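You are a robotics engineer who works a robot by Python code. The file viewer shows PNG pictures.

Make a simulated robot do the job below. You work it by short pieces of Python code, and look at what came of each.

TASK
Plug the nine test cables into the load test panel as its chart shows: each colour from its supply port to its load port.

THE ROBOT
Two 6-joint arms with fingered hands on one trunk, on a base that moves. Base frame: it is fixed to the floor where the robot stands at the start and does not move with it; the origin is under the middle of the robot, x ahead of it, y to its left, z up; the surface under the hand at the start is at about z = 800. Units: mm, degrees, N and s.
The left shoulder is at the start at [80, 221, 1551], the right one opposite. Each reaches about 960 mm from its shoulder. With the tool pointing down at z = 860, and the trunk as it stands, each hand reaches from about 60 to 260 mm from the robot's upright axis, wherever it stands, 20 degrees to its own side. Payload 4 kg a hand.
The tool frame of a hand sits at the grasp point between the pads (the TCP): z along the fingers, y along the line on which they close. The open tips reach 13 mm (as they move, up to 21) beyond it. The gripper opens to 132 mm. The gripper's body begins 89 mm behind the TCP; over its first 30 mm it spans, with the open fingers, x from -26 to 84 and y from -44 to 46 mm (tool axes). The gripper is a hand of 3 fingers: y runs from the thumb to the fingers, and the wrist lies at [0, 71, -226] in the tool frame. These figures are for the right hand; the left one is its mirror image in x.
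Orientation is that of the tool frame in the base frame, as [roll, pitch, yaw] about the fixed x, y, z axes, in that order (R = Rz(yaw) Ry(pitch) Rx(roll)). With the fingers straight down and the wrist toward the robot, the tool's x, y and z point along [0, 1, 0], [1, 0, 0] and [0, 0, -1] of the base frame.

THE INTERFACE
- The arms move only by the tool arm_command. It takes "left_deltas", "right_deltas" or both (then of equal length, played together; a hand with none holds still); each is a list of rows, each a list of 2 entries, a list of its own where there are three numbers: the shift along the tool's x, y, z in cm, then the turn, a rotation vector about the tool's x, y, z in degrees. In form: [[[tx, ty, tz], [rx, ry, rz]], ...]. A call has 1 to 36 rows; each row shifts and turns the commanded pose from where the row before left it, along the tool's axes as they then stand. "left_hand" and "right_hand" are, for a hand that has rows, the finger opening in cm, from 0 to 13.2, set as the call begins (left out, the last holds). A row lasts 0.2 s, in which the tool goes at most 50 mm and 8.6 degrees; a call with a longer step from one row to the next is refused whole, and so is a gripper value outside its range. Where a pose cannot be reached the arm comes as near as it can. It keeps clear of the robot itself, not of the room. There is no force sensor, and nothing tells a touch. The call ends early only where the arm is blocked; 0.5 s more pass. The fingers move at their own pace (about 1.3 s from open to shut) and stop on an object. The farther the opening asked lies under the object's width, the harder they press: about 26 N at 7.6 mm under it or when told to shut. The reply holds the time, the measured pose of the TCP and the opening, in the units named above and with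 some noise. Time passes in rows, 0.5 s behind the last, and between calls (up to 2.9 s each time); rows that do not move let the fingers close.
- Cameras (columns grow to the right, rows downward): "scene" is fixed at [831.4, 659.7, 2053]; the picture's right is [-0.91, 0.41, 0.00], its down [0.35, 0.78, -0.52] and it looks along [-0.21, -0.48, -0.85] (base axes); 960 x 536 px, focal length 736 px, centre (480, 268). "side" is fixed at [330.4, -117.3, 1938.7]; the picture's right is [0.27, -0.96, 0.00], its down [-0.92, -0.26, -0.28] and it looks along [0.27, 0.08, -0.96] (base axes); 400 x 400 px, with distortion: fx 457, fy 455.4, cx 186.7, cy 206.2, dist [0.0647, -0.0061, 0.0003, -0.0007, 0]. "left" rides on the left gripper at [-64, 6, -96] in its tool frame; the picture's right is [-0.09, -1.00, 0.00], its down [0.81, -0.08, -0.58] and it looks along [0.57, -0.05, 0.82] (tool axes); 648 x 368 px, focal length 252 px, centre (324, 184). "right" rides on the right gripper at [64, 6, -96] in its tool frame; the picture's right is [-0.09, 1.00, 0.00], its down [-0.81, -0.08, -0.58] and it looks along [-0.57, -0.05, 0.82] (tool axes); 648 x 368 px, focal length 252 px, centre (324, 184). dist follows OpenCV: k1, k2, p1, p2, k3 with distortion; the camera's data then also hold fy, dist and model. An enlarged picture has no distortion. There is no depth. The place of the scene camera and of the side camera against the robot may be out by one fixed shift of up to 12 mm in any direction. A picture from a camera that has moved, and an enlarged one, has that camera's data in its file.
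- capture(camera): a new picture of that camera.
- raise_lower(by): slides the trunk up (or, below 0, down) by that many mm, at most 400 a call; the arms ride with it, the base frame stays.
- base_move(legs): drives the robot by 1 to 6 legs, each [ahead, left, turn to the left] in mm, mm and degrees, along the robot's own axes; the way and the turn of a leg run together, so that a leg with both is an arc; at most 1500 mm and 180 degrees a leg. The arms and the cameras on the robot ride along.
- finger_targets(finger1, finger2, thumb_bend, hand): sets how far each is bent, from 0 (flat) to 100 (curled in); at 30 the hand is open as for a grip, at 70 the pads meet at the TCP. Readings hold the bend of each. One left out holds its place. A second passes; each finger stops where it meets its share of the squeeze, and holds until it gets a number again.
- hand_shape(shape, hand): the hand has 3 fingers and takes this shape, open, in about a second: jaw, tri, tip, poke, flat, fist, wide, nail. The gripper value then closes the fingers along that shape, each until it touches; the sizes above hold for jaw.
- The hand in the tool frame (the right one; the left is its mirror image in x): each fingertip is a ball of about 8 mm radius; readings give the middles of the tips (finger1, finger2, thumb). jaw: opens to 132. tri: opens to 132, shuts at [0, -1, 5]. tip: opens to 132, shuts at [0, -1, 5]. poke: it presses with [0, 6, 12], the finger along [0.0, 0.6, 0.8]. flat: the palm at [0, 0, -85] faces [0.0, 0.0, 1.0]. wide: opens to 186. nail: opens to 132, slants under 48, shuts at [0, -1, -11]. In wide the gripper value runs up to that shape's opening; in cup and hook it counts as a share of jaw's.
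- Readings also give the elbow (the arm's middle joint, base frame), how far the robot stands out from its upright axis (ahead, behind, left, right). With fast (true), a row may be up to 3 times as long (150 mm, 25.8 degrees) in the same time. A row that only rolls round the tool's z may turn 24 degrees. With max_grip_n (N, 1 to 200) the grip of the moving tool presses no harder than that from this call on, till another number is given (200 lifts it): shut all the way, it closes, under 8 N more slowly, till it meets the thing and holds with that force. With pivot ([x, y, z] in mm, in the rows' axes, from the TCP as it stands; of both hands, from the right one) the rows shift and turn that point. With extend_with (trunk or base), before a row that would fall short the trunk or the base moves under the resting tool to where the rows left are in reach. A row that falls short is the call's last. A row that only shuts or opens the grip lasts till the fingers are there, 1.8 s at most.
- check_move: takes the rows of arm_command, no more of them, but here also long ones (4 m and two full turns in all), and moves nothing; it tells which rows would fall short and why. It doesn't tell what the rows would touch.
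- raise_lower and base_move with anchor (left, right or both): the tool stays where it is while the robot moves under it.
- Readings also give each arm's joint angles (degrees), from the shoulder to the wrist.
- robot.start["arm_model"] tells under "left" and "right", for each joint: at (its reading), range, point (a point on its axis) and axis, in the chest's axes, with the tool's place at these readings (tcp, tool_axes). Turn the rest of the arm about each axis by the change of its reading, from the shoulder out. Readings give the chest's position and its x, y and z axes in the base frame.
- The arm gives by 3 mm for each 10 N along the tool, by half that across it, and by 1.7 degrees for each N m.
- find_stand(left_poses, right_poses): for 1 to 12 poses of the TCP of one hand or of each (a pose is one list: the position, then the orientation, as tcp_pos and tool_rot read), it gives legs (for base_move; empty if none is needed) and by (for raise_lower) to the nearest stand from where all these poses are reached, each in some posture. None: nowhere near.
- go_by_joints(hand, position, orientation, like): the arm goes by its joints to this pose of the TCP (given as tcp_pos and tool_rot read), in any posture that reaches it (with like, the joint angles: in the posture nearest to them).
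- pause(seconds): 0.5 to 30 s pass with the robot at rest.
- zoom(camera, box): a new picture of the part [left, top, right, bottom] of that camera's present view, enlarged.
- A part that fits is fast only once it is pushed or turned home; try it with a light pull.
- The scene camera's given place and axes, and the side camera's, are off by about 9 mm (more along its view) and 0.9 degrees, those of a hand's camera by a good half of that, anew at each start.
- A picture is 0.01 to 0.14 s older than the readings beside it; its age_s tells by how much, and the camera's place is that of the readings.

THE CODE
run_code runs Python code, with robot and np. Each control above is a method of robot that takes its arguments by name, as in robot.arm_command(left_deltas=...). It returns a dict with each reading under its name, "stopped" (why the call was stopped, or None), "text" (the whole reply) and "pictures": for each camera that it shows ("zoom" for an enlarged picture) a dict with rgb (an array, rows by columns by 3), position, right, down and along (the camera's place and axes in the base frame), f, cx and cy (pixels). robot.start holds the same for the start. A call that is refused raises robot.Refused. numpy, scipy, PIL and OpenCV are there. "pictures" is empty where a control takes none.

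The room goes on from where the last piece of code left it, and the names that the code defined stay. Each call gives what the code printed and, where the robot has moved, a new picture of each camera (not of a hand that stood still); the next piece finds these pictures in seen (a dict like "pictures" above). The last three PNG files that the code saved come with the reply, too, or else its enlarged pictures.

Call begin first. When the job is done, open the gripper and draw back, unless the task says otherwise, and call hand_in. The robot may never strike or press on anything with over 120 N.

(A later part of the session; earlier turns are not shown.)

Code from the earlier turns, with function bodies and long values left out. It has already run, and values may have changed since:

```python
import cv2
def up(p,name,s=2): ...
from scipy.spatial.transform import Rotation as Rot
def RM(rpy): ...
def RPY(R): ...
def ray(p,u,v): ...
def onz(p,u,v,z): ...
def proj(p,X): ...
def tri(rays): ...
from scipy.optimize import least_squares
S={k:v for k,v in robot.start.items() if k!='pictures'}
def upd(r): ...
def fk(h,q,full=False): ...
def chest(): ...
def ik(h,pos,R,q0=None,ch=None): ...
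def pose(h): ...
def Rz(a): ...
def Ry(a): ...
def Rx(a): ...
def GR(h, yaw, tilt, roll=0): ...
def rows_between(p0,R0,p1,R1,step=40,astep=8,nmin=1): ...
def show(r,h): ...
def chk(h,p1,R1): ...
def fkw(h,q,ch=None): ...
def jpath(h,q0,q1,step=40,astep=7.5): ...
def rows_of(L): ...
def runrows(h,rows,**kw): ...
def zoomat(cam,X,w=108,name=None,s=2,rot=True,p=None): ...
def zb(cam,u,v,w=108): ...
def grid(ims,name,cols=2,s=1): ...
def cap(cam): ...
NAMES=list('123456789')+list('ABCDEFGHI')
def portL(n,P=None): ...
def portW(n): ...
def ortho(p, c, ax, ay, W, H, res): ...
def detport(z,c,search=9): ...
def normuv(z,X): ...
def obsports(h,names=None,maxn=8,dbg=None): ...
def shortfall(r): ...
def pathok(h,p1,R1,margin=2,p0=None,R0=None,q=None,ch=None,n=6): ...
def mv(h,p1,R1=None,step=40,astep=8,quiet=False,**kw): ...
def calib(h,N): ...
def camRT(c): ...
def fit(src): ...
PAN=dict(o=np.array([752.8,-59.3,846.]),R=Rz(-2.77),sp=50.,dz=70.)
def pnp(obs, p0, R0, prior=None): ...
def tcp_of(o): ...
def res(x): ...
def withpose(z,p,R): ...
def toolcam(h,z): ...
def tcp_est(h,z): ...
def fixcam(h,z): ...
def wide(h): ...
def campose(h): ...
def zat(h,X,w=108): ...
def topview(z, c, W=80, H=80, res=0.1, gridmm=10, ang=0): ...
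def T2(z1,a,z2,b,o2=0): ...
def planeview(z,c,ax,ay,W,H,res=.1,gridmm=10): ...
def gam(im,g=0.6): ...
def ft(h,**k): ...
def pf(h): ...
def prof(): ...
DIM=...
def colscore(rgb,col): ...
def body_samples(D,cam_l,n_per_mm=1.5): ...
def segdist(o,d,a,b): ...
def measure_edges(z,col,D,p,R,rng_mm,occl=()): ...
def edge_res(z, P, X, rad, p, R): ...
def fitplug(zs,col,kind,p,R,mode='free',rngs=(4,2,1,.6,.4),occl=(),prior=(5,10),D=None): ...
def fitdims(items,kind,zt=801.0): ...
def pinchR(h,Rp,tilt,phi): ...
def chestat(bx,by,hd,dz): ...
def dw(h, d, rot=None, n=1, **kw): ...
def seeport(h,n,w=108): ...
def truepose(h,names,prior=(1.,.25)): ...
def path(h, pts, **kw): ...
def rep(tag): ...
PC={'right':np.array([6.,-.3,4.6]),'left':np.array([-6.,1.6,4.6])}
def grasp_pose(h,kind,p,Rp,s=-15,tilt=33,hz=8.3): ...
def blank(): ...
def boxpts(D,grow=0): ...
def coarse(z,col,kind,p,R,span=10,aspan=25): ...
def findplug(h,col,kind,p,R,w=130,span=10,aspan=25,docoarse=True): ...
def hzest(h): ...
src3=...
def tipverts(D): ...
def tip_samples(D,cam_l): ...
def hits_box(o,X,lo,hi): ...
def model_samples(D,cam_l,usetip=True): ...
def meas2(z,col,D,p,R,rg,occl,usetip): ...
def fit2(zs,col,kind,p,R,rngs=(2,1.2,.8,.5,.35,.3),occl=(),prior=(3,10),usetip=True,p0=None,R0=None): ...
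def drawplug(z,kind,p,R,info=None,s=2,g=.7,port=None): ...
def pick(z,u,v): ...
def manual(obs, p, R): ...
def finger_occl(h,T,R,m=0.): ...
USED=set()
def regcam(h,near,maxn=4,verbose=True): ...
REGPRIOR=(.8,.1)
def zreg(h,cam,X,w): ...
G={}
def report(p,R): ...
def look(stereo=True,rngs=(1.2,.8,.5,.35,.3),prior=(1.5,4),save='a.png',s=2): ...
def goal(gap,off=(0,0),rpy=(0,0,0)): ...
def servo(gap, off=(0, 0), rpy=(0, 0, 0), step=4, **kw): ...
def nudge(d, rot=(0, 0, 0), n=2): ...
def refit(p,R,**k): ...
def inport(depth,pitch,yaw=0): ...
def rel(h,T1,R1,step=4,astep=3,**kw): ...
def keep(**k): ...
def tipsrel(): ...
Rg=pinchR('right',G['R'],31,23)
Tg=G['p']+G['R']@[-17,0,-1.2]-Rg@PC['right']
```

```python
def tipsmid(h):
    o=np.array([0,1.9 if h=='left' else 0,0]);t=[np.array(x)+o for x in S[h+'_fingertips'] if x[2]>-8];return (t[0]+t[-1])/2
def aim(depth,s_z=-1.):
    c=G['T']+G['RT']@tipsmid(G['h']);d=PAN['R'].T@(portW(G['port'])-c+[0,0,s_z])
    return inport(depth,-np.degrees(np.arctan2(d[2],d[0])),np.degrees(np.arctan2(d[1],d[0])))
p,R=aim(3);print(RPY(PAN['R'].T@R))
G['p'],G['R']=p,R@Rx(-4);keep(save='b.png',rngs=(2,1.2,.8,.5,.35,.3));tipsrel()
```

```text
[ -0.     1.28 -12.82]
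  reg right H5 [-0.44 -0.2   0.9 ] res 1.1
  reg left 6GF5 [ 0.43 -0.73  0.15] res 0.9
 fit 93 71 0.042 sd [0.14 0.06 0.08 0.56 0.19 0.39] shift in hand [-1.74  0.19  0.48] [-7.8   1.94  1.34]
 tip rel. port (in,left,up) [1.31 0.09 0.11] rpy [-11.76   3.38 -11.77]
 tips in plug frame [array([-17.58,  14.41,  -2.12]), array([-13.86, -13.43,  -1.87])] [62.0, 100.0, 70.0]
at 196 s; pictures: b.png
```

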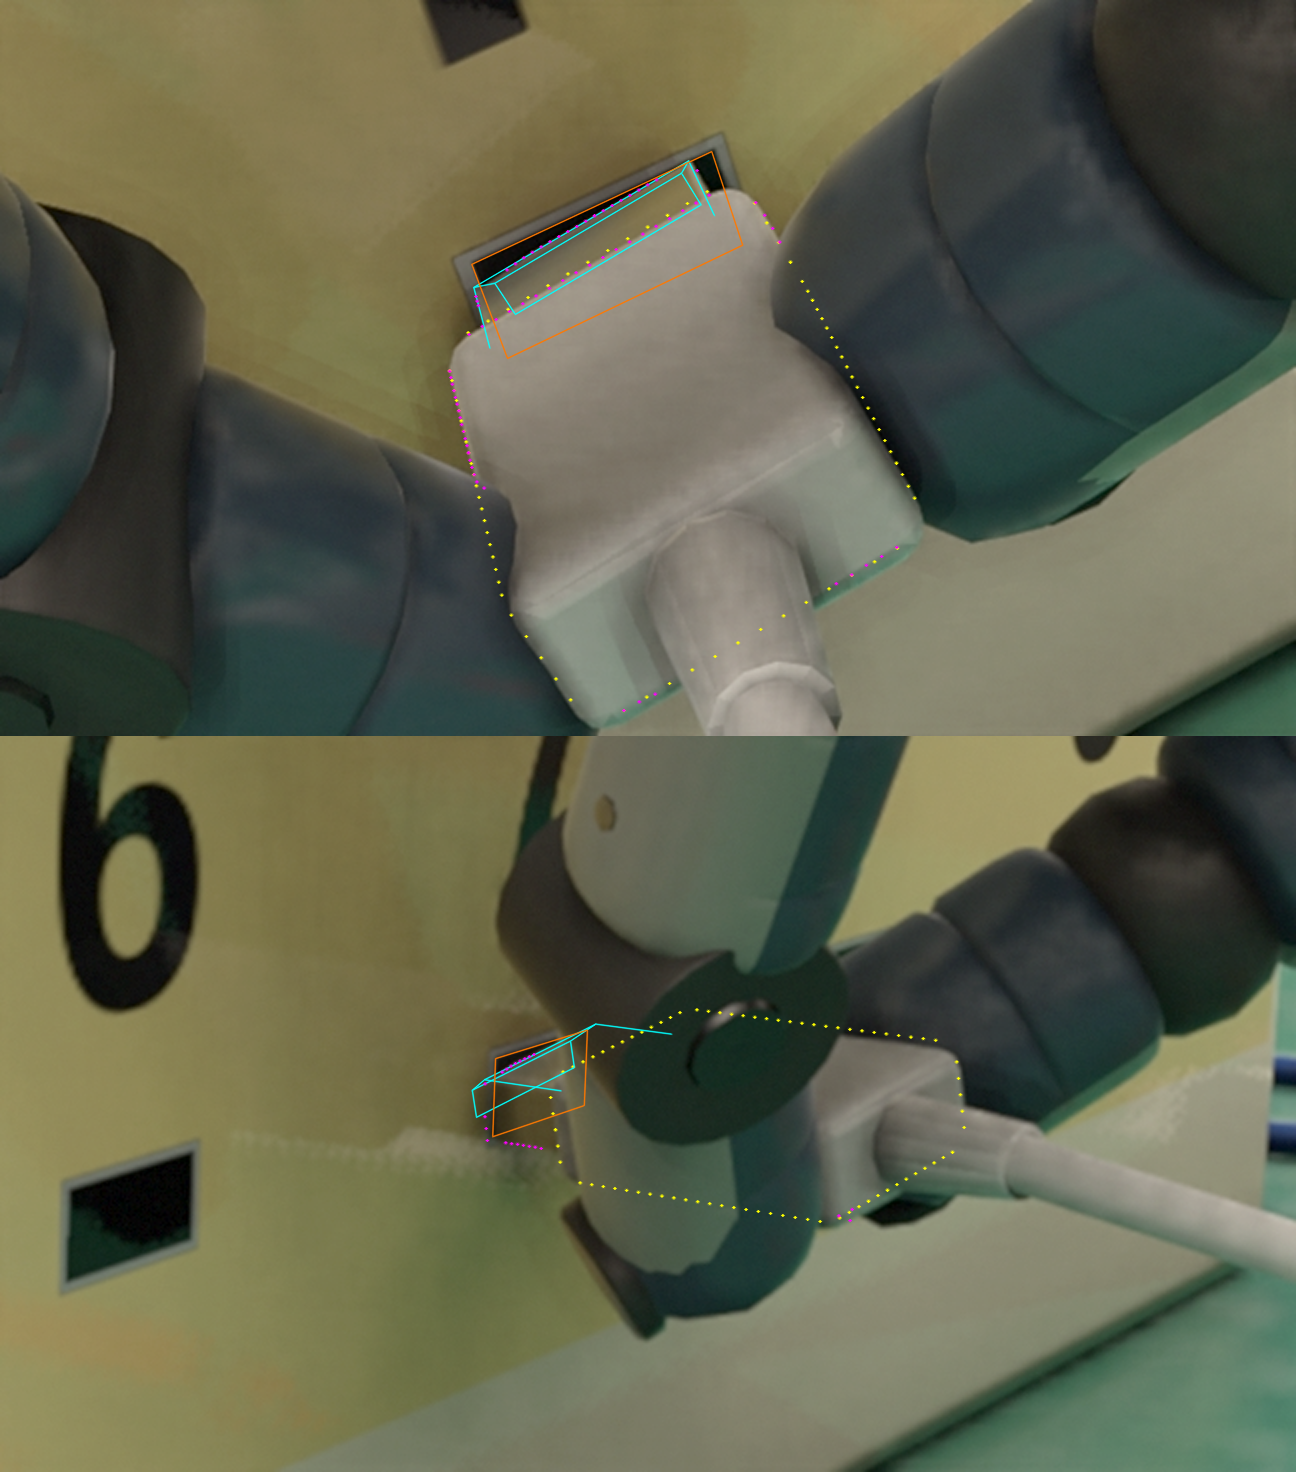

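```python
servo(-1.3,step=2);look(save=None);tipsrel()
e,a=report(G['p'],G['R'])
if np.abs(a).max()>2: servo(-1.3,step=2);look(save=None);tipsrel()
e,a=report(G['p'],G['R'])
if np.abs(a).max()<3.5 and np.abs(e[1:]).max()<.8:
    nudge([4,0,0],n=4);look(save='b.png',rngs=(2,1.2,.8,.5,.35,.3));tipsrel()
```

```text
reg right F5E4 [ 0.3  -0.62  0.36] res 4.4
  reg left 6GFH [ 0.46 -0.65  0.  ] res 0.8
 fit 128 71 0.047 sd [0.08 0.04 0.04 0.55 0.2  0.38] shift in hand [0.14 0.8  1.24] [-5.86 -0.22 -3.92]
 tip rel. port (in,left,up) [ 2.21  0.09 -0.25] rpy [-5.84 -0.32 -3.65]
 tips in plug frame [array([-18.1 ,  14.24,  -1.  ]), array([-14.4 , -12.81,  -2.1 ])] [61.0, 100.0, 72.0]
 tip rel. port (in,left,up) [ 2.21  0.09 -0.25] rpy [-5.84 -0.32 -3.65]
  reg right F5E4 [0.57 0.88 0.31] res 1.1
  reg left 6GFH [ 0.4  -0.77  0.04] res 1.0
 fit 123 112 0.033 sd [0.08 0.05 0.04 0.4  0.26 0.45] shift in hand [-0.04  0.02 -0.37] [-1.31  1.03 -1.09]
 tip rel. port (in,left,up) [2.13 0.54 0.  ] rpy [-1.54  0.93 -1.2 ]
 tips in plug frame [array([-18.33,  14.45,  -0.2 ]), array([-13.84, -13.32,  -2.26])] [60.0, 100.0, 72.0]
 tip rel. port (in,left,up) [2.13 0.54 0.  ] rpy [-1.54  0.93 -1.2 ]
  reg right F5E4 [0.27 0.52 0.55] res 0.7
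  reg left 6GFH [ 0.47 -0.73  0.07] res 0.9
 fit 122 101 0.033 sd [0.09 0.05 0.04 0.44 0.24 0.44] shift in hand [-0.62  0.38  0.46] [ 0.41 -0.59  1.57]
 tip rel. port (in,left,up) [ 2.48  0.59 -0.21] rpy [-1.05  0.57  0.59]
 tips in plug frame [array([-17.32,  14.54,  -0.57]), array([-13.61, -13.35,  -2.48])] [60.0, 100.0, 72.0]
at 201 s; pictures: scene, right, side, b.png
```

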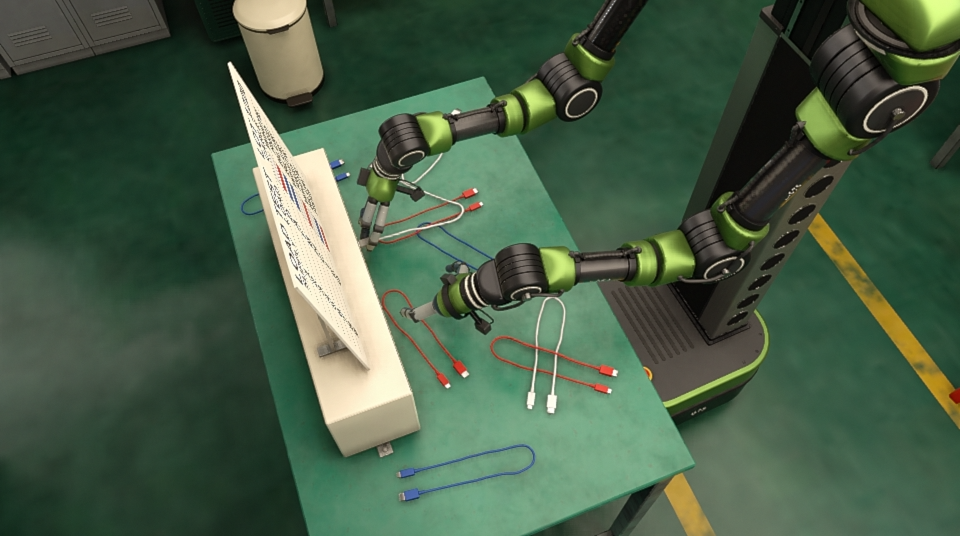

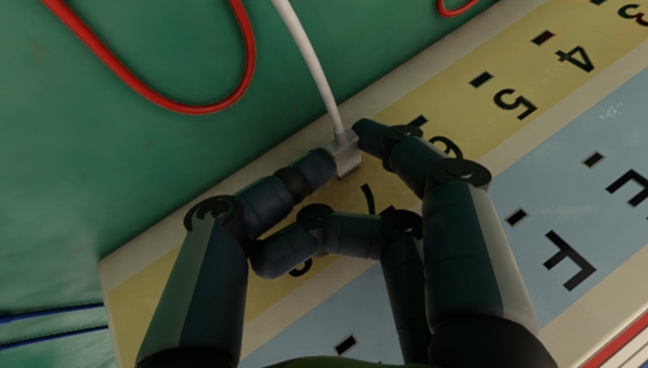

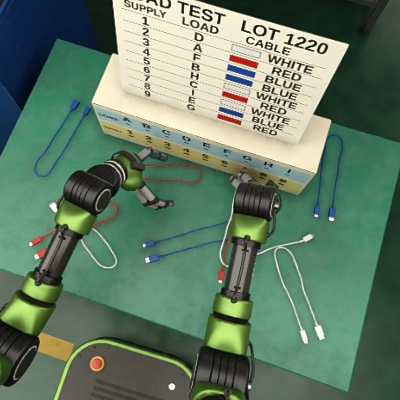

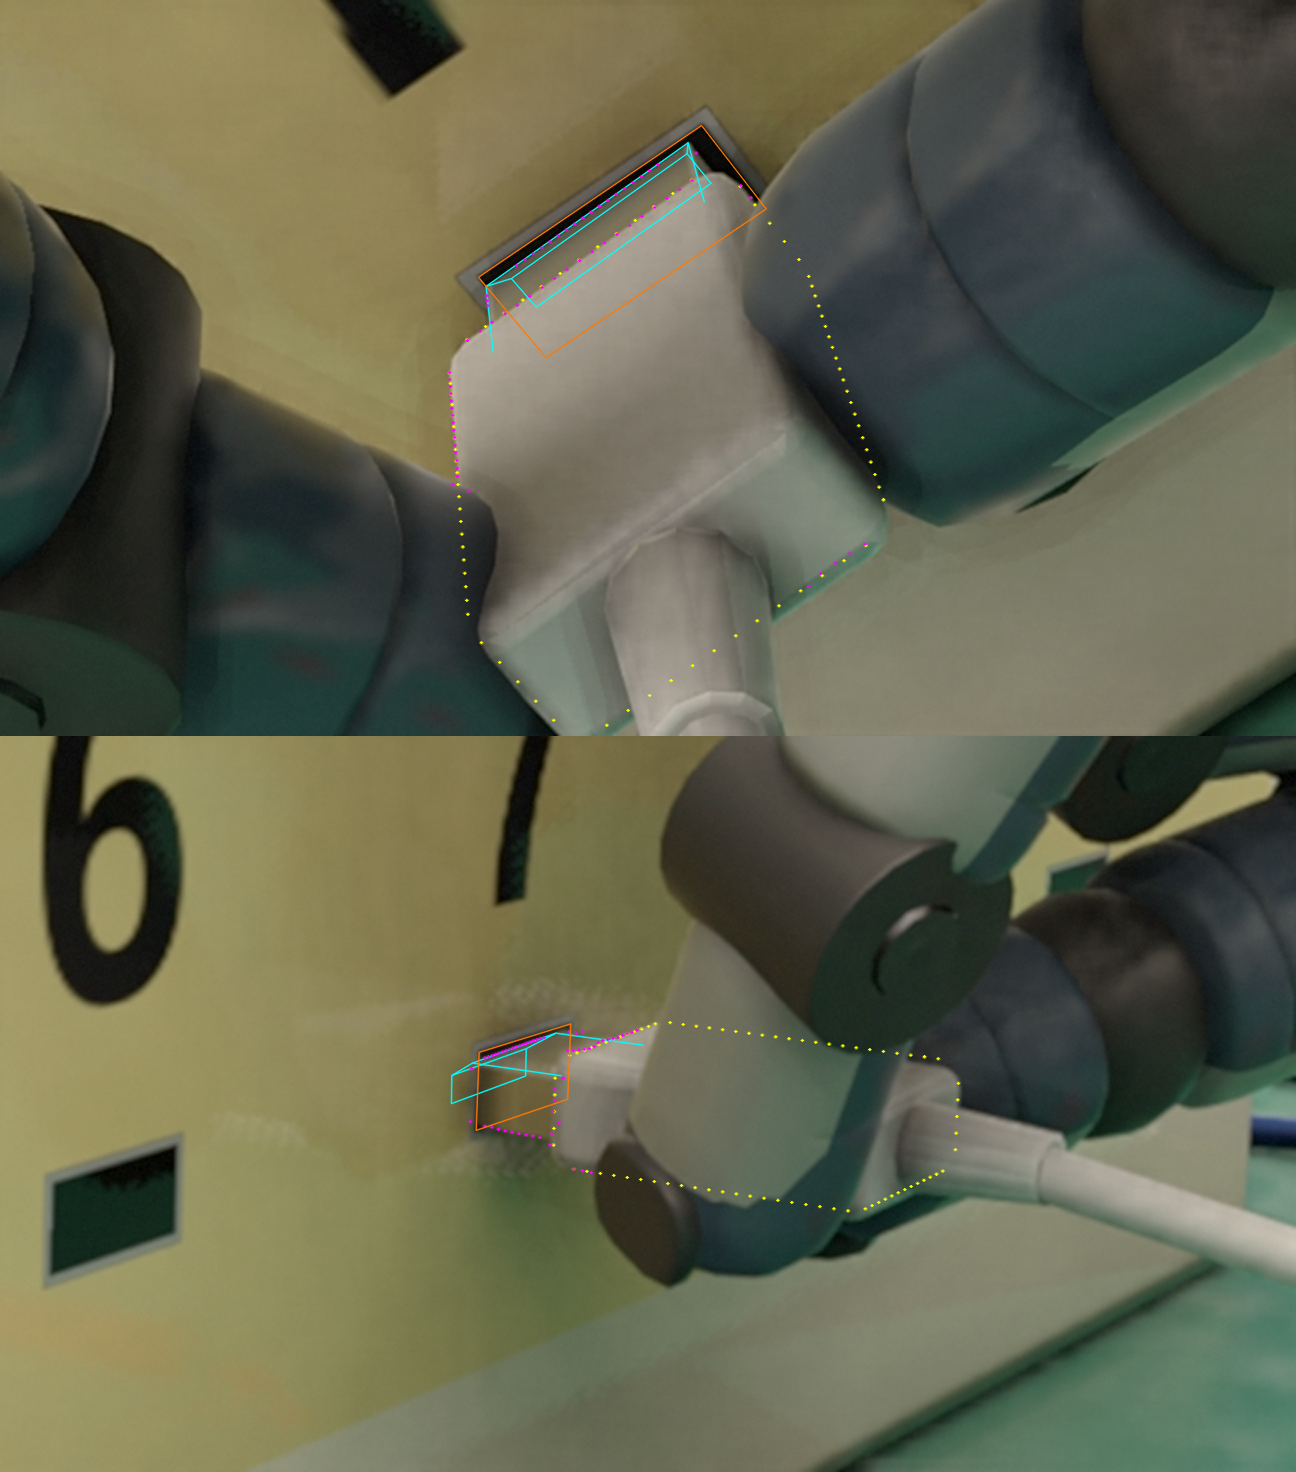

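```python
print(S['chest position'],S['right_tcp_pos'])
nudge([2,-.6,.2],n=3);look(save=None,rngs=(2,1.2,.8,.5,.35,.3));tipsrel();print(S['chest position'],S['right_tcp_pos'])
e,a=report(G['p'],G['R'])
nudge([2,0,0],n=3);look(save='b.png',rngs=(2,1.2,.8,.5,.35,.3));tipsrel();print(S['chest position'],S['right_tcp_pos'])
```

```text
[3.2, -0.9, 1352.1] [727.5, -169.9, 844.7]
  reg right F5E4 [-0.2  -0.13 -0.13] res 0.5
  reg left 6GFH [ 0.42 -0.7   0.02] res 0.9
 fit 118 87 0.038 sd [0.09 0.05 0.04 0.5  0.31 0.56] shift in hand [-0.25  0.12  0.19] [ 0.51 -3.23  0.  ]
 tip rel. port (in,left,up) [3.05 0.55 0.3 ] rpy [-0.57 -2.54  0.75]
 tips in plug frame [array([-17.09,  14.42,   0.07]), array([-13.48, -13.49,  -1.79])] [60.0, 100.0, 72.0]
[2.9, -0.9, 1352.1] [728.1, -169.6, 846.0]
 tip rel. port (in,left,up) [3.05 0.55 0.3 ] rpy [-0.57 -2.54  0.75]
  reg right F5E4 [-0.13  0.11  0.47] res 0.6
  reg left 6GFH [ 0.48 -0.72  0.15] res 0.9
 fit 114 87 0.043 sd [0.1  0.08 0.05 0.52 0.33 0.68] shift in hand [-0.08  0.12 -0.12] [0.99 4.44 1.54]
 tip rel. port (in,left,up) [ 4.87  0.74 -0.69] rpy [0.42 1.95 2.36]
 tips in plug frame [array([-16.58,  14.74,  -1.36]), array([-13.61, -13.28,  -2.49])] [60.0, 100.0, 72.0]
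[2.7, -0.8, 1352.1] [730.1, -170.0, 845.6]
at 202 s; pictures: scene, side, b.png
```

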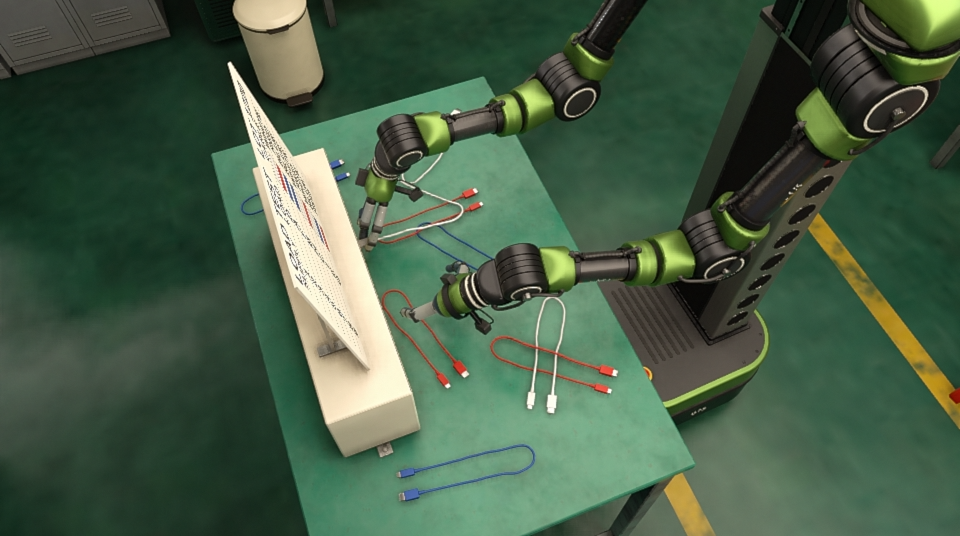

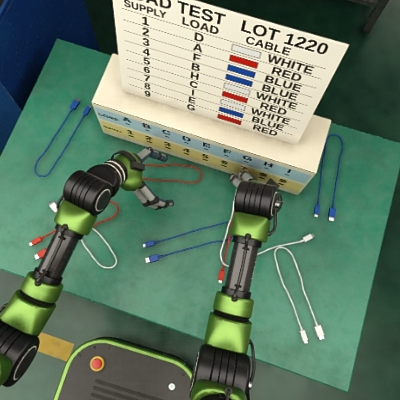

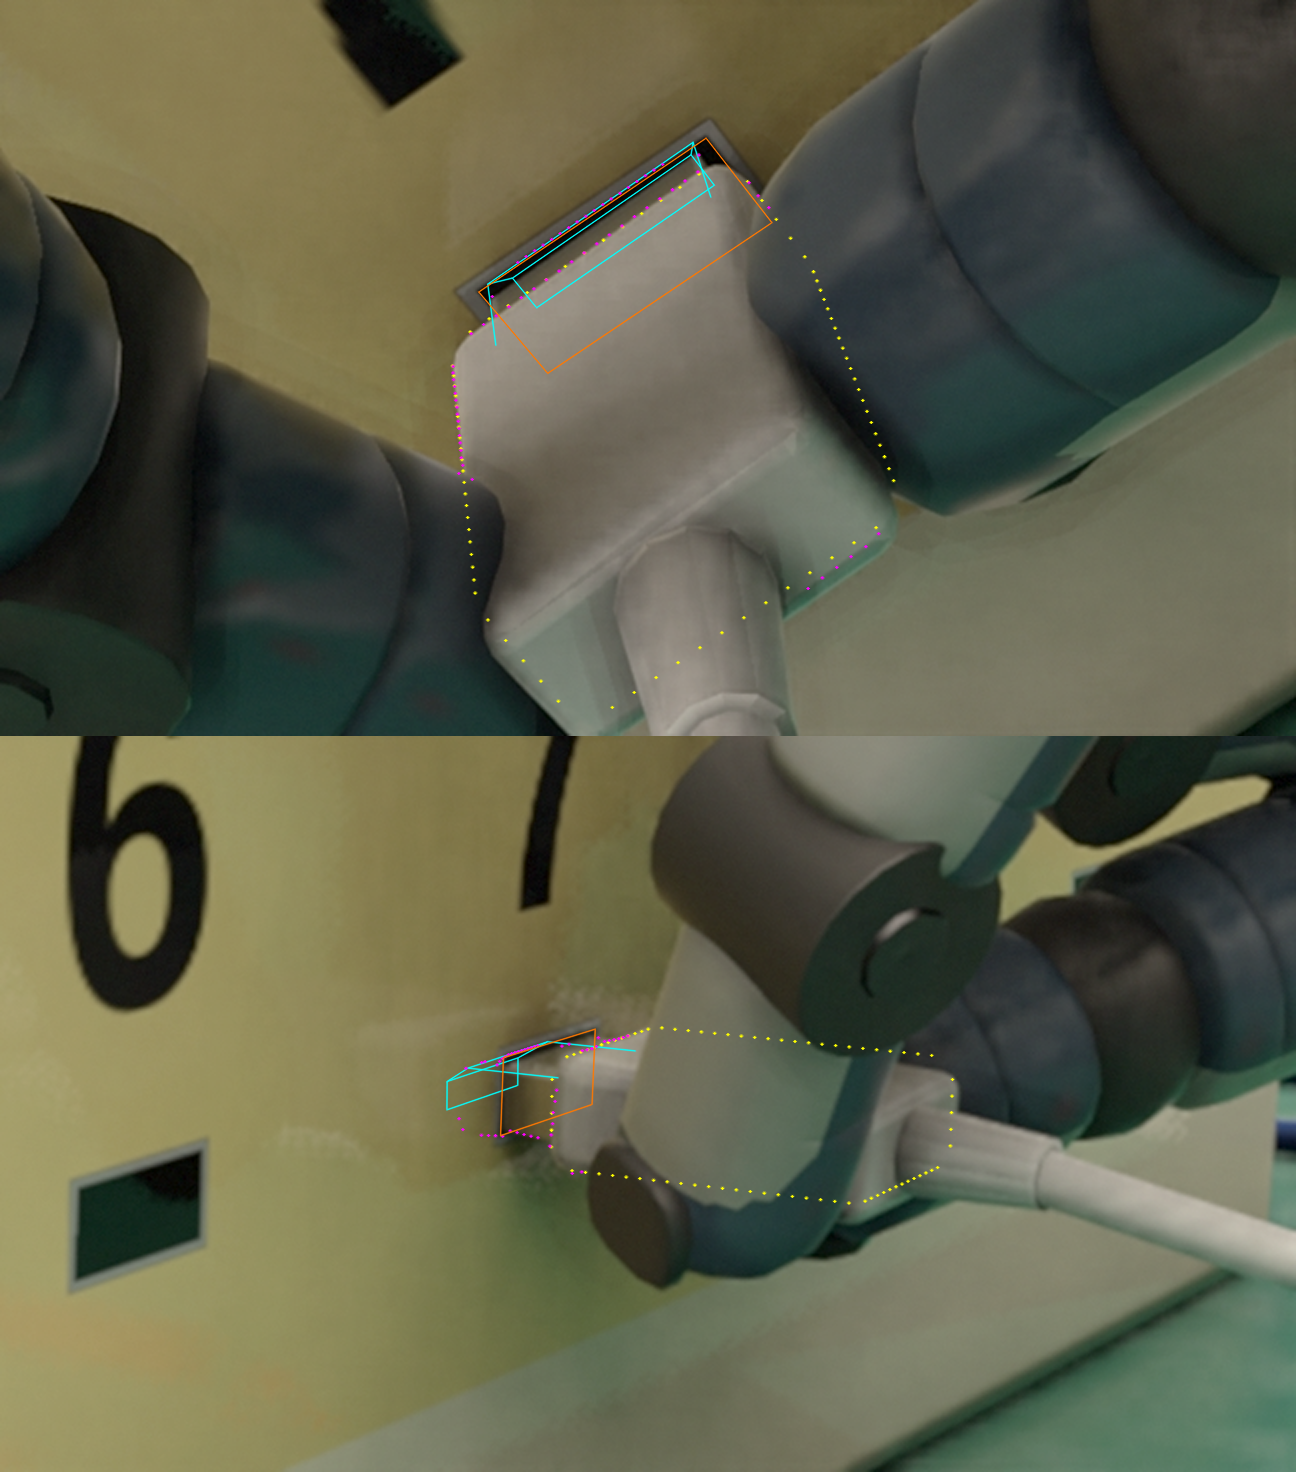

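```python
src3=src3.replace("    for a,b,r_ in occl: k&=segdist","    Cw=(C@R.T+p-PAN['o'])@PAN['R'];k&=~((Cw[:,0]>-.6)&(Cw[:,0]<12)&(np.abs(Cw[:,1])<215)&(Cw[:,2]>-10))\n    for a,b,r_ in occl: k&=segdist")
open('plugfit3.py','w').write(src3);exec(src3)
nudge([4,0,0],n=4);look(save=None,rngs=(2,1.2,.8,.5,.35,.3));tipsrel();print(S['chest position'],S['right_tcp_pos'])
nudge([2,0,0],n=3);look(save='b.png',rngs=(2,1.2,.8,.5,.35,.3));tipsrel();print(S['chest position'],S['right_tcp_pos'])
```

```text
reg right F5E4 [-0.14  0.3  -0.39] res 0.7
  reg left 6GFH [ 0.29 -0.68  0.09] res 0.9
 fit 63 58 0.022 sd [0.09 0.11 0.05 0.62 0.31 0.87] shift in hand [-0.69 -0.22  0.1 ] [-1.01 -0.32 -0.61]
 tip rel. port (in,left,up) [ 8.46  0.66 -0.12] rpy [-0.62  1.65  1.72]
 tips in plug frame [array([-16.06,  14.81,  -1.11]), array([-12.79, -13.15,  -2.75])] [60.0, 100.0, 72.0]
[2.8, -0.9, 1352.1] [734.9, -169.4, 846.8]
  reg right F5E4 [0.02 0.74 1.27] res 1.6
  reg left 6GFH [ 0.5  -0.74 -0.09] res 0.9
 fit 26 22 0.035 sd [1.09 0.18 0.36 3.11 2.08 1.4 ] shift in hand [-0.58 -0.3   0.22] [ 0.49  0.04 -0.51]
 tip rel. port (in,left,up) [8.66 0.25 0.29] rpy [-0.15  1.77  1.22]
 tips in plug frame [array([-15.6 ,  14.96,  -1.46]), array([-12.09, -12.98,  -2.86])] [60.0, 100.0, 72.0]
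[2.8, -1.0, 1353.6] [734.6, -170.8, 845.6]
at 204 s; pictures: scene, right, side, b.png
```

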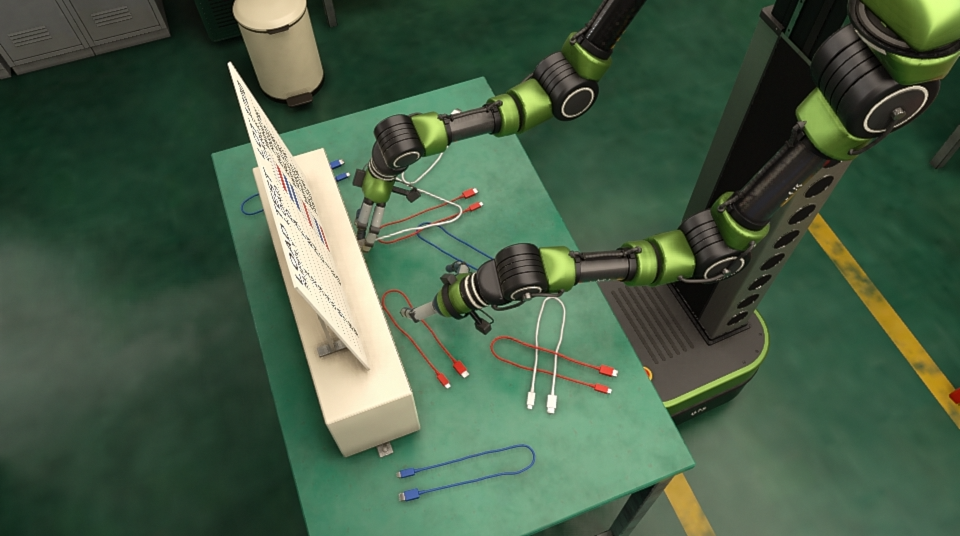

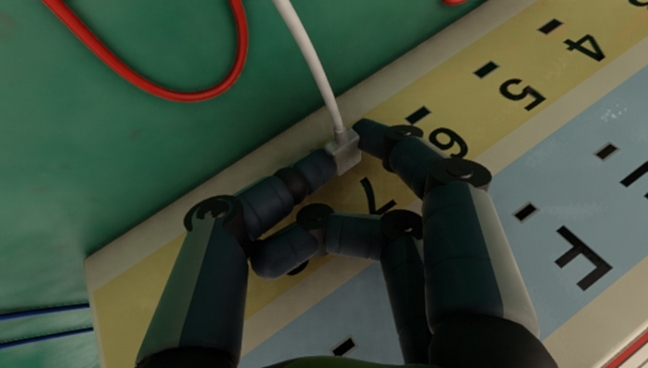

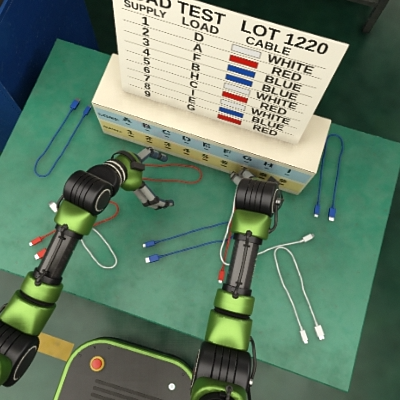

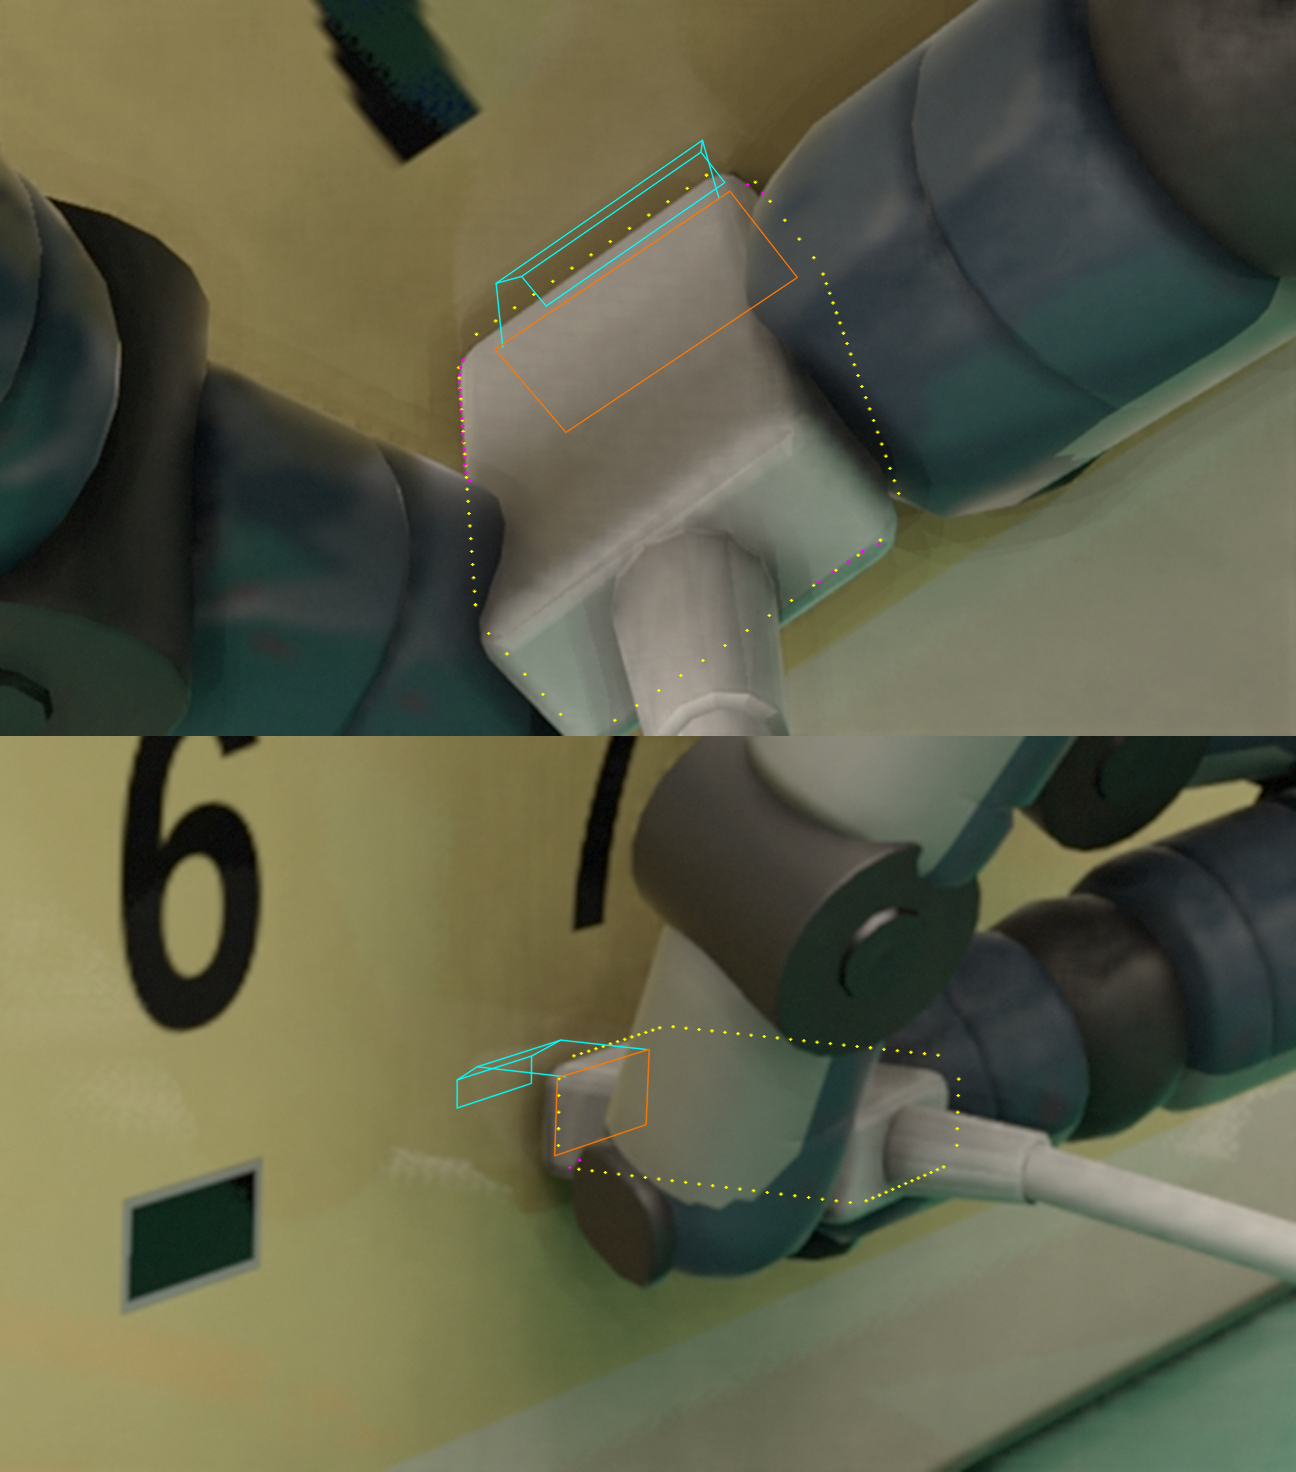

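```python
nudge([-5.5,0,0],n=3)
ft('right',finger1=56,thumb_bend=62);pf('right')
dw('right',[-15,0,25],n=3)
USED.add('7')
refit(*inport(9,0),rngs=(1.2,.8,.5,.35,.3),save='b.png')
```

```text
[56.0, 100.0, 62.0] [[12.6, 30.5, 6.1], [-12.4, -21.7, -44.3], [0.4, -22.7, 4.8]] 39.4 fingers
  reg right 6H5E [ 0.29 -0.07 -0.38] res 0.9
  reg left 6GF5 [0.24 0.67 0.13] res 0.8
 fit 155 146 0.035 sd [0.1  0.04 0.05 0.21 0.2  0.18] shift in hand [-0.47 -0.    0.08] [-1.75  0.42 -0.1 ]
 tip rel. port (in,left,up) [9.26 0.24 0.08] rpy [-1.78  0.4  -0.2 ]
at 207 s; pictures: scene, right, side, b.png
```

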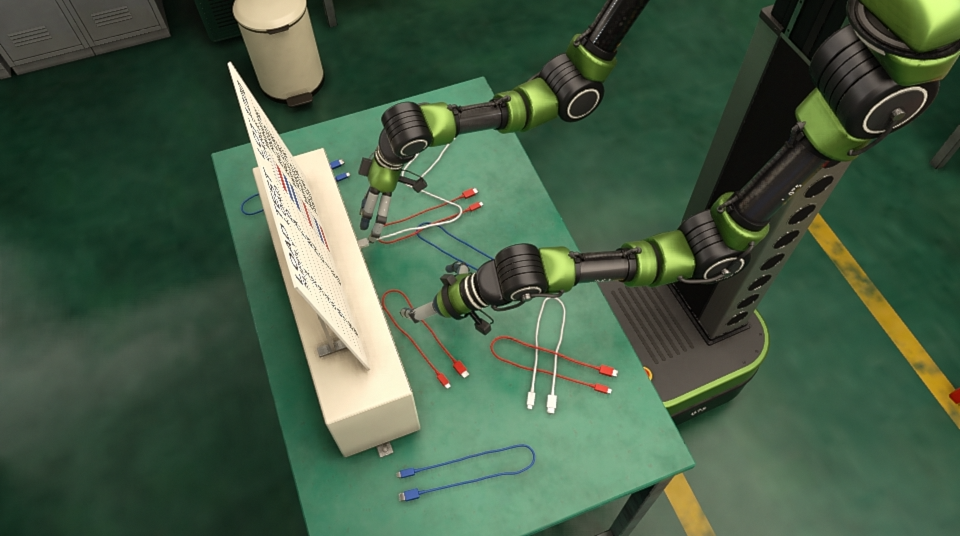

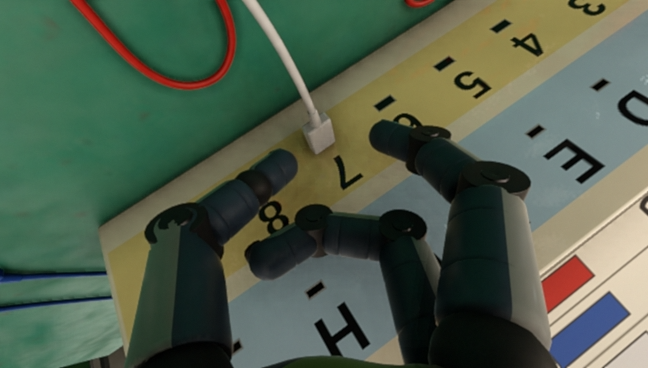

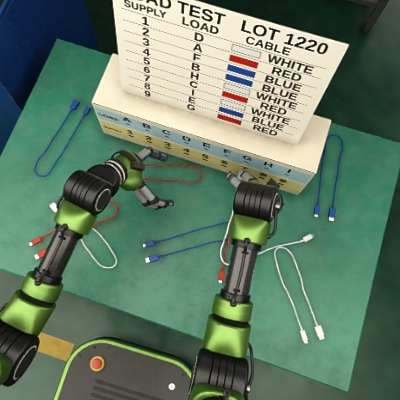

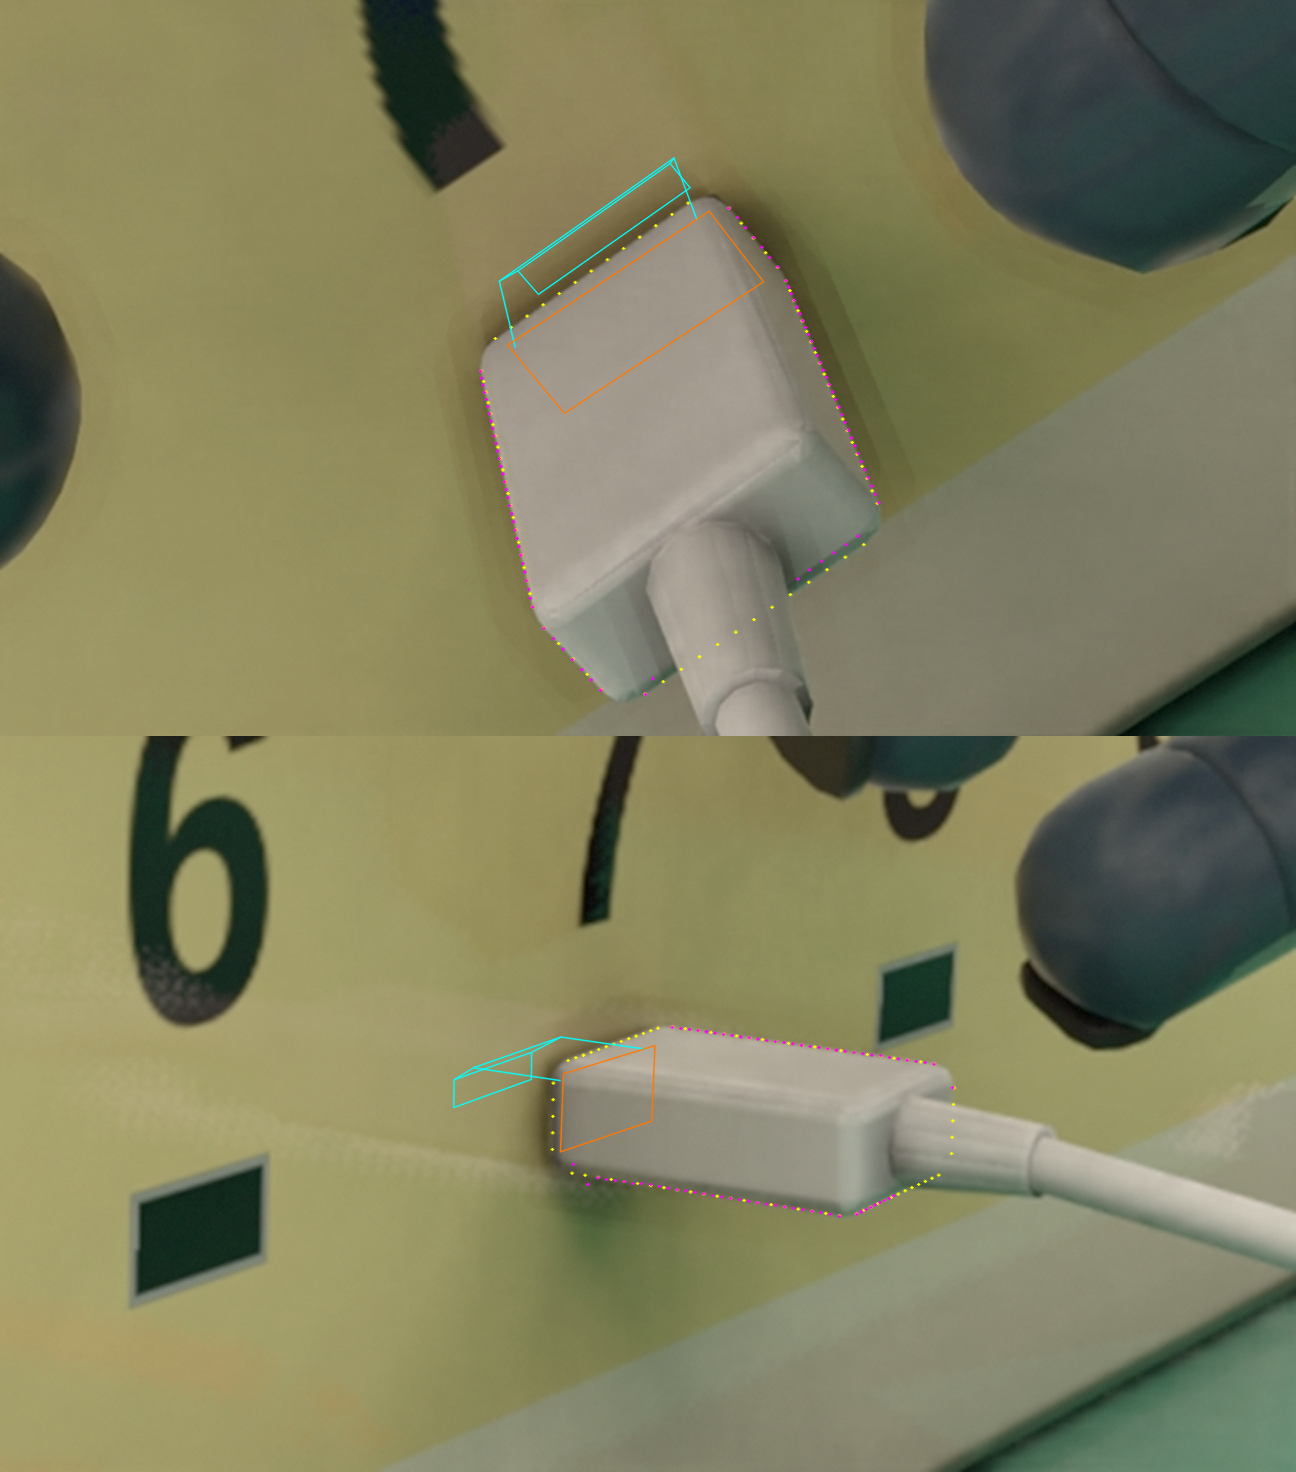

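```python
src5=r'''
GLY={}
def detglyph(z,c):
    res=.1
    im,X=ortho(z,c,-PAN['R'][:,1],-PAN['R'][:,2],36,34,res)
    g=cv2.GaussianBlur(im.astype(np.float32).mean(2),(0,0),1.5);bg=np.percentile(g,70)
    m=(g<bg*.55).astype(np.uint8);n,lab,st,cen=cv2.connectedComponentsWithStats(m);best=None
    for i in range(1,n):
        x,y,w,h,a=st[i]
        if x==0 or y==0 or x+w==m.shape[1] or y+h==m.shape[0] or not 14<h*res<28: continue
        best=(X[lab==i].mean(0),a*res*res,w*res,h*res)
    return best,im
def glyW(n): return portW(n)+PAN['R']@GLY[n][0]
def regcam(h,near,maxn=5,verbose=True,prior=None,search=5):
    w=wide(h);c=[]
    for n in NAMES:
        for g in(0,1):
            if (not g and n in USED) or (g and n not in GLY): continue
            X=glyW(n) if g else portW(n)
            if (X-w['position'])@w['along']<30: continue
            u,v=proj(w,X)
            if not(20<u<628 and 12<v<356):continue
            pts=((15,0),(-15,0),(0,14),(13,13),(-13,13),(13,-12),(-13,-12)) if g else ((10,0),(-10,0),(0,6),(0,-6),(9,5),(-9,5),(9,-5),(-9,-5))
            ring=proj(w,X+np.array([[0,a,b] for a,b in pts])@PAN['R'].T).astype(int)
            gg=w['rgb'][np.clip(ring[:,1],0,367),np.clip(ring[:,0],0,647)].astype(float).mean(1)
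            if gg.min()<.55*gg.max() or gg.mean()<50: continue
            c.append((np.linalg.norm(X-near)+40*g,n,g))
    obs=[];k=0
    for _,n,g in sorted(c)[:maxn+5]:
        if g:
            X=glyW(n);dist=np.linalg.norm(X-w['position']);z=zat(h,X,max(108,252*42/dist*648/368));b,im=detglyph(z,X)
            if b is None or abs(b[1]/GLY[n][1]-1)>.06 or abs(b[3]-GLY[n][3])>.7 or abs(b[2]-GLY[n][2])>.8: continue
        else:
            X=portW(n);z=zat(h,X);b,im=detport(z,X,search)
            ew,eh=(13,5.48) if n.isdigit() else (9.35,3.46)
            if b is None or abs(b[1]-ew)>.55 or abs(b[2]-eh)>.3: continue
        obs.append((X,normuv(z,b[0]),.1 if g else .05,n+("'" if g else '')))
        if len(obs)>=maxn:break
    p0,R0=camRT(w);prior=prior or REGPRIOR
    if not obs: print('  no marks seen by',h);return p0,R0
    def res(x):
        p=p0+x[:3];R=Rot.from_rotvec(x[3:],degrees=True).as_matrix()@R0;out=[]
        for X,uv,sg,_ in obs:
            d=R.T@(X-p);out+=list((d[:2]/d[2]-uv)*d[2]/sg)
        return np.r_[out,x[:3]/prior[0],x[3:]/prior[1]]
    s=least_squares(res,np.zeros(6),loss='soft_l1',f_scale=1.5)
    if verbose or np.abs(s.fun).max()>4: print('  reg',h,''.join(o[3] for o in obs),s.x,'res %.1f'%np.abs(s.fun).max())
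    return p0+s.x[:3],Rot.from_rotvec(s.x[3:],degrees=True).as_matrix()@R0
'''
open('plugfit5.py','w').write(src5);exec(src5)
GM={n:[] for n in NAMES}
def mapgly(h,near):
    cam=regcam(h,near,maxn=7);cp=dict(position=cam[0],right=cam[1][:,0],down=cam[1][:,1],along=cam[1][:,2],f=251.8,cx=324.,cy=184.)
    for n in NAMES:
        X=portW(n)+[0,0,19 if n.isdigit() else 22];u,v=proj(cp,X)
        if not(40<u<608 and 30<v<340) or np.linalg.norm(X-cam[0])>330: continue
        z=zreg(h,cam,X,max(108,252*42/np.linalg.norm(X-cam[0])*648/368));b,im=detglyph(z,X)
        if b: GM[n].append(np.r_[PAN['R'].T@(b[0]-portW(n)),b[1:]])
mv('left',[620,120,930],GR('left',-20,35),quiet=True);mv('left',[620,120,915],GR('left',0,35),quiet=True,w=132)
mv('right',[640,-200,930],GR('right',0,35),quiet=True)
upd(robot.hand_shape(shape='jaw',hand='right'))
mapgly('right',portW('7'));mapgly('left',portW('2'))
mv('left',[620,200,930],quiet=True);mv('right',[630,-80,920],GR('right',5,38),quiet=True);mapgly('right',portW('5'))
mv('right',[630,-250,915],GR('right',5,38),quiet=True);mapgly('right',portW('8'))
mv('left',[630,40,920],GR('left',-5,38),quiet=True);mapgly('left',portW('3'))
for n in NAMES: print(n,*[g[1:] for g in GM[n]])
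blank()
```

```text
reg right 86GFH9I [ 0.36 -0.02 -0.57 -0.04 -0.04  0.02] res 0.7
  reg left 231BAC4 [-0.24  0.58  0.78 -0.04 -0.01  0.03] res 1.0
  reg right 546EDF3 [ 0.58  0.86  0.54  0.02 -0.    0.05] res 1.1
  reg right 89HGI43 [-0.36  0.4   0.17  0.05 -0.04 -0.02] res 0.5
  reg left 324CBD1 [ 0.22 -0.26 -0.23  0.09  0.02  0.02] res 0.9
1 [  0.13  22.22 135.53  14.4   21.3 ] [  0.03  22.23 135.19  14.4   21.3 ]
2 [  0.25  22.78 165.27  14.8   21.2 ] [  0.16  22.81 166.07  14.8   21.3 ]
3 [ -0.24  23.17 163.33  15.    21.2 ] [ -0.49  23.2  165.69  15.    21.3 ] [ -0.36  23.16 162.56  15.    21.2 ]
4 [  0.27  25.1  121.51  13.7   16.9 ] [ -0.88  23.07 166.5   16.5   21.3 ] [ -0.69  23.02 165.56  16.5   21.3 ]
5 [  0.32  23.46 179.35  15.3   21.3 ] [  0.53  23.39 176.12  15.1   21.2 ]
6 [  0.35  23.05 185.17  14.7   21.3 ] [  0.54  23.03 184.82  14.6   21.3 ]
7 [ -0.17  25.71 122.46  14.5   21.2 ] [  0.08  25.73 122.94  14.4   21.2 ] [ -0.27  25.66 123.7   14.5   21.3 ]
8 [  0.2   23.32 194.73  15.    21.2 ] [  0.08  23.28 194.99  15.    21.3 ]
9 [  0.15  23.65 188.38  14.5   21.2 ] [  0.48  23.61 189.15  14.6   21.3 ] [ -0.01  23.62 189.39  14.6   21.3 ]
A [  0.14  22.38 194.34  20.6   21.3 ] [  0.02  22.38 193.93  20.5   21.3 ]
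B [  0.78  23.19 264.78  18.9   21.3 ] [  0.68  23.19 264.86  18.9   21.3 ]
C [  1.61  23.19 178.3   19.7   21.3 ] [  1.37  23.25 179.95  19.7   21.3 ] [  1.52  23.21 176.87  19.6   21.2 ]
D [  5.74  25.51 111.48  11.3   21.3 ] [  0.69  23.21 234.8   19.1   21.3 ] [  0.84  23.21 231.84  18.9   21.3 ]
E [  1.54  23.16 217.55  17.5   21.3 ] [  1.79  23.1  216.22  17.5   21.3 ]
F [  1.87  25.04 168.92  15.9   21.3 ] [  2.44  24.96 164.97  15.8   21.3 ] [  2.    24.96 166.73  15.8   21.4 ]
G [  0.5   22.88 220.48  20.5   21.3 ] [  0.74  22.8  219.35  20.4   21.3 ] [  0.37  22.81 218.38  20.4   21.2 ]
H [  0.17  23.27 229.21  18.4   21.3 ] [  0.05  23.28 228.54  18.3   21.3 ]
I [ 0.22 23.19 98.17  4.7  21.3 ] [ 0.1  23.23 97.7   4.6  21.3 ]
at 219 s; pictures: scene, right, left, side, a.png
```

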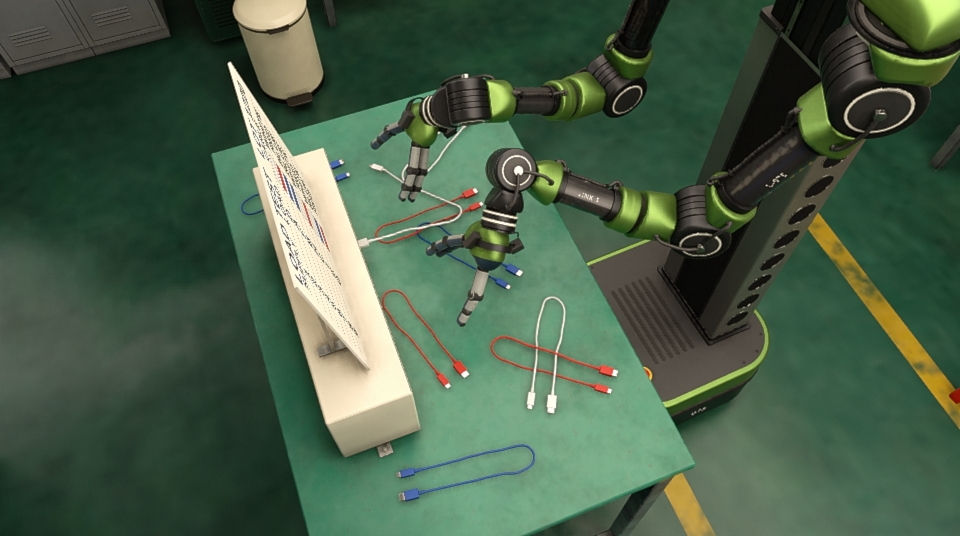

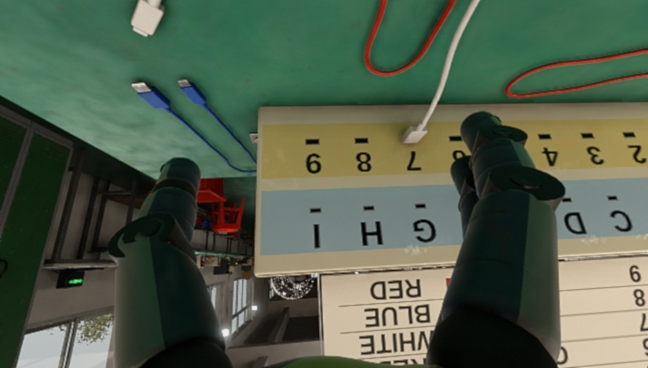

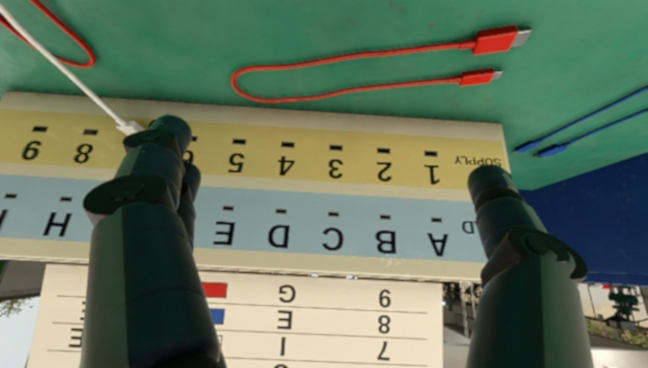

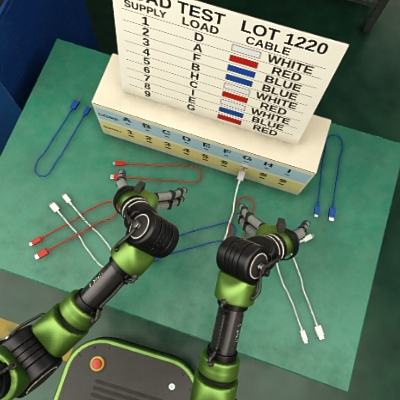

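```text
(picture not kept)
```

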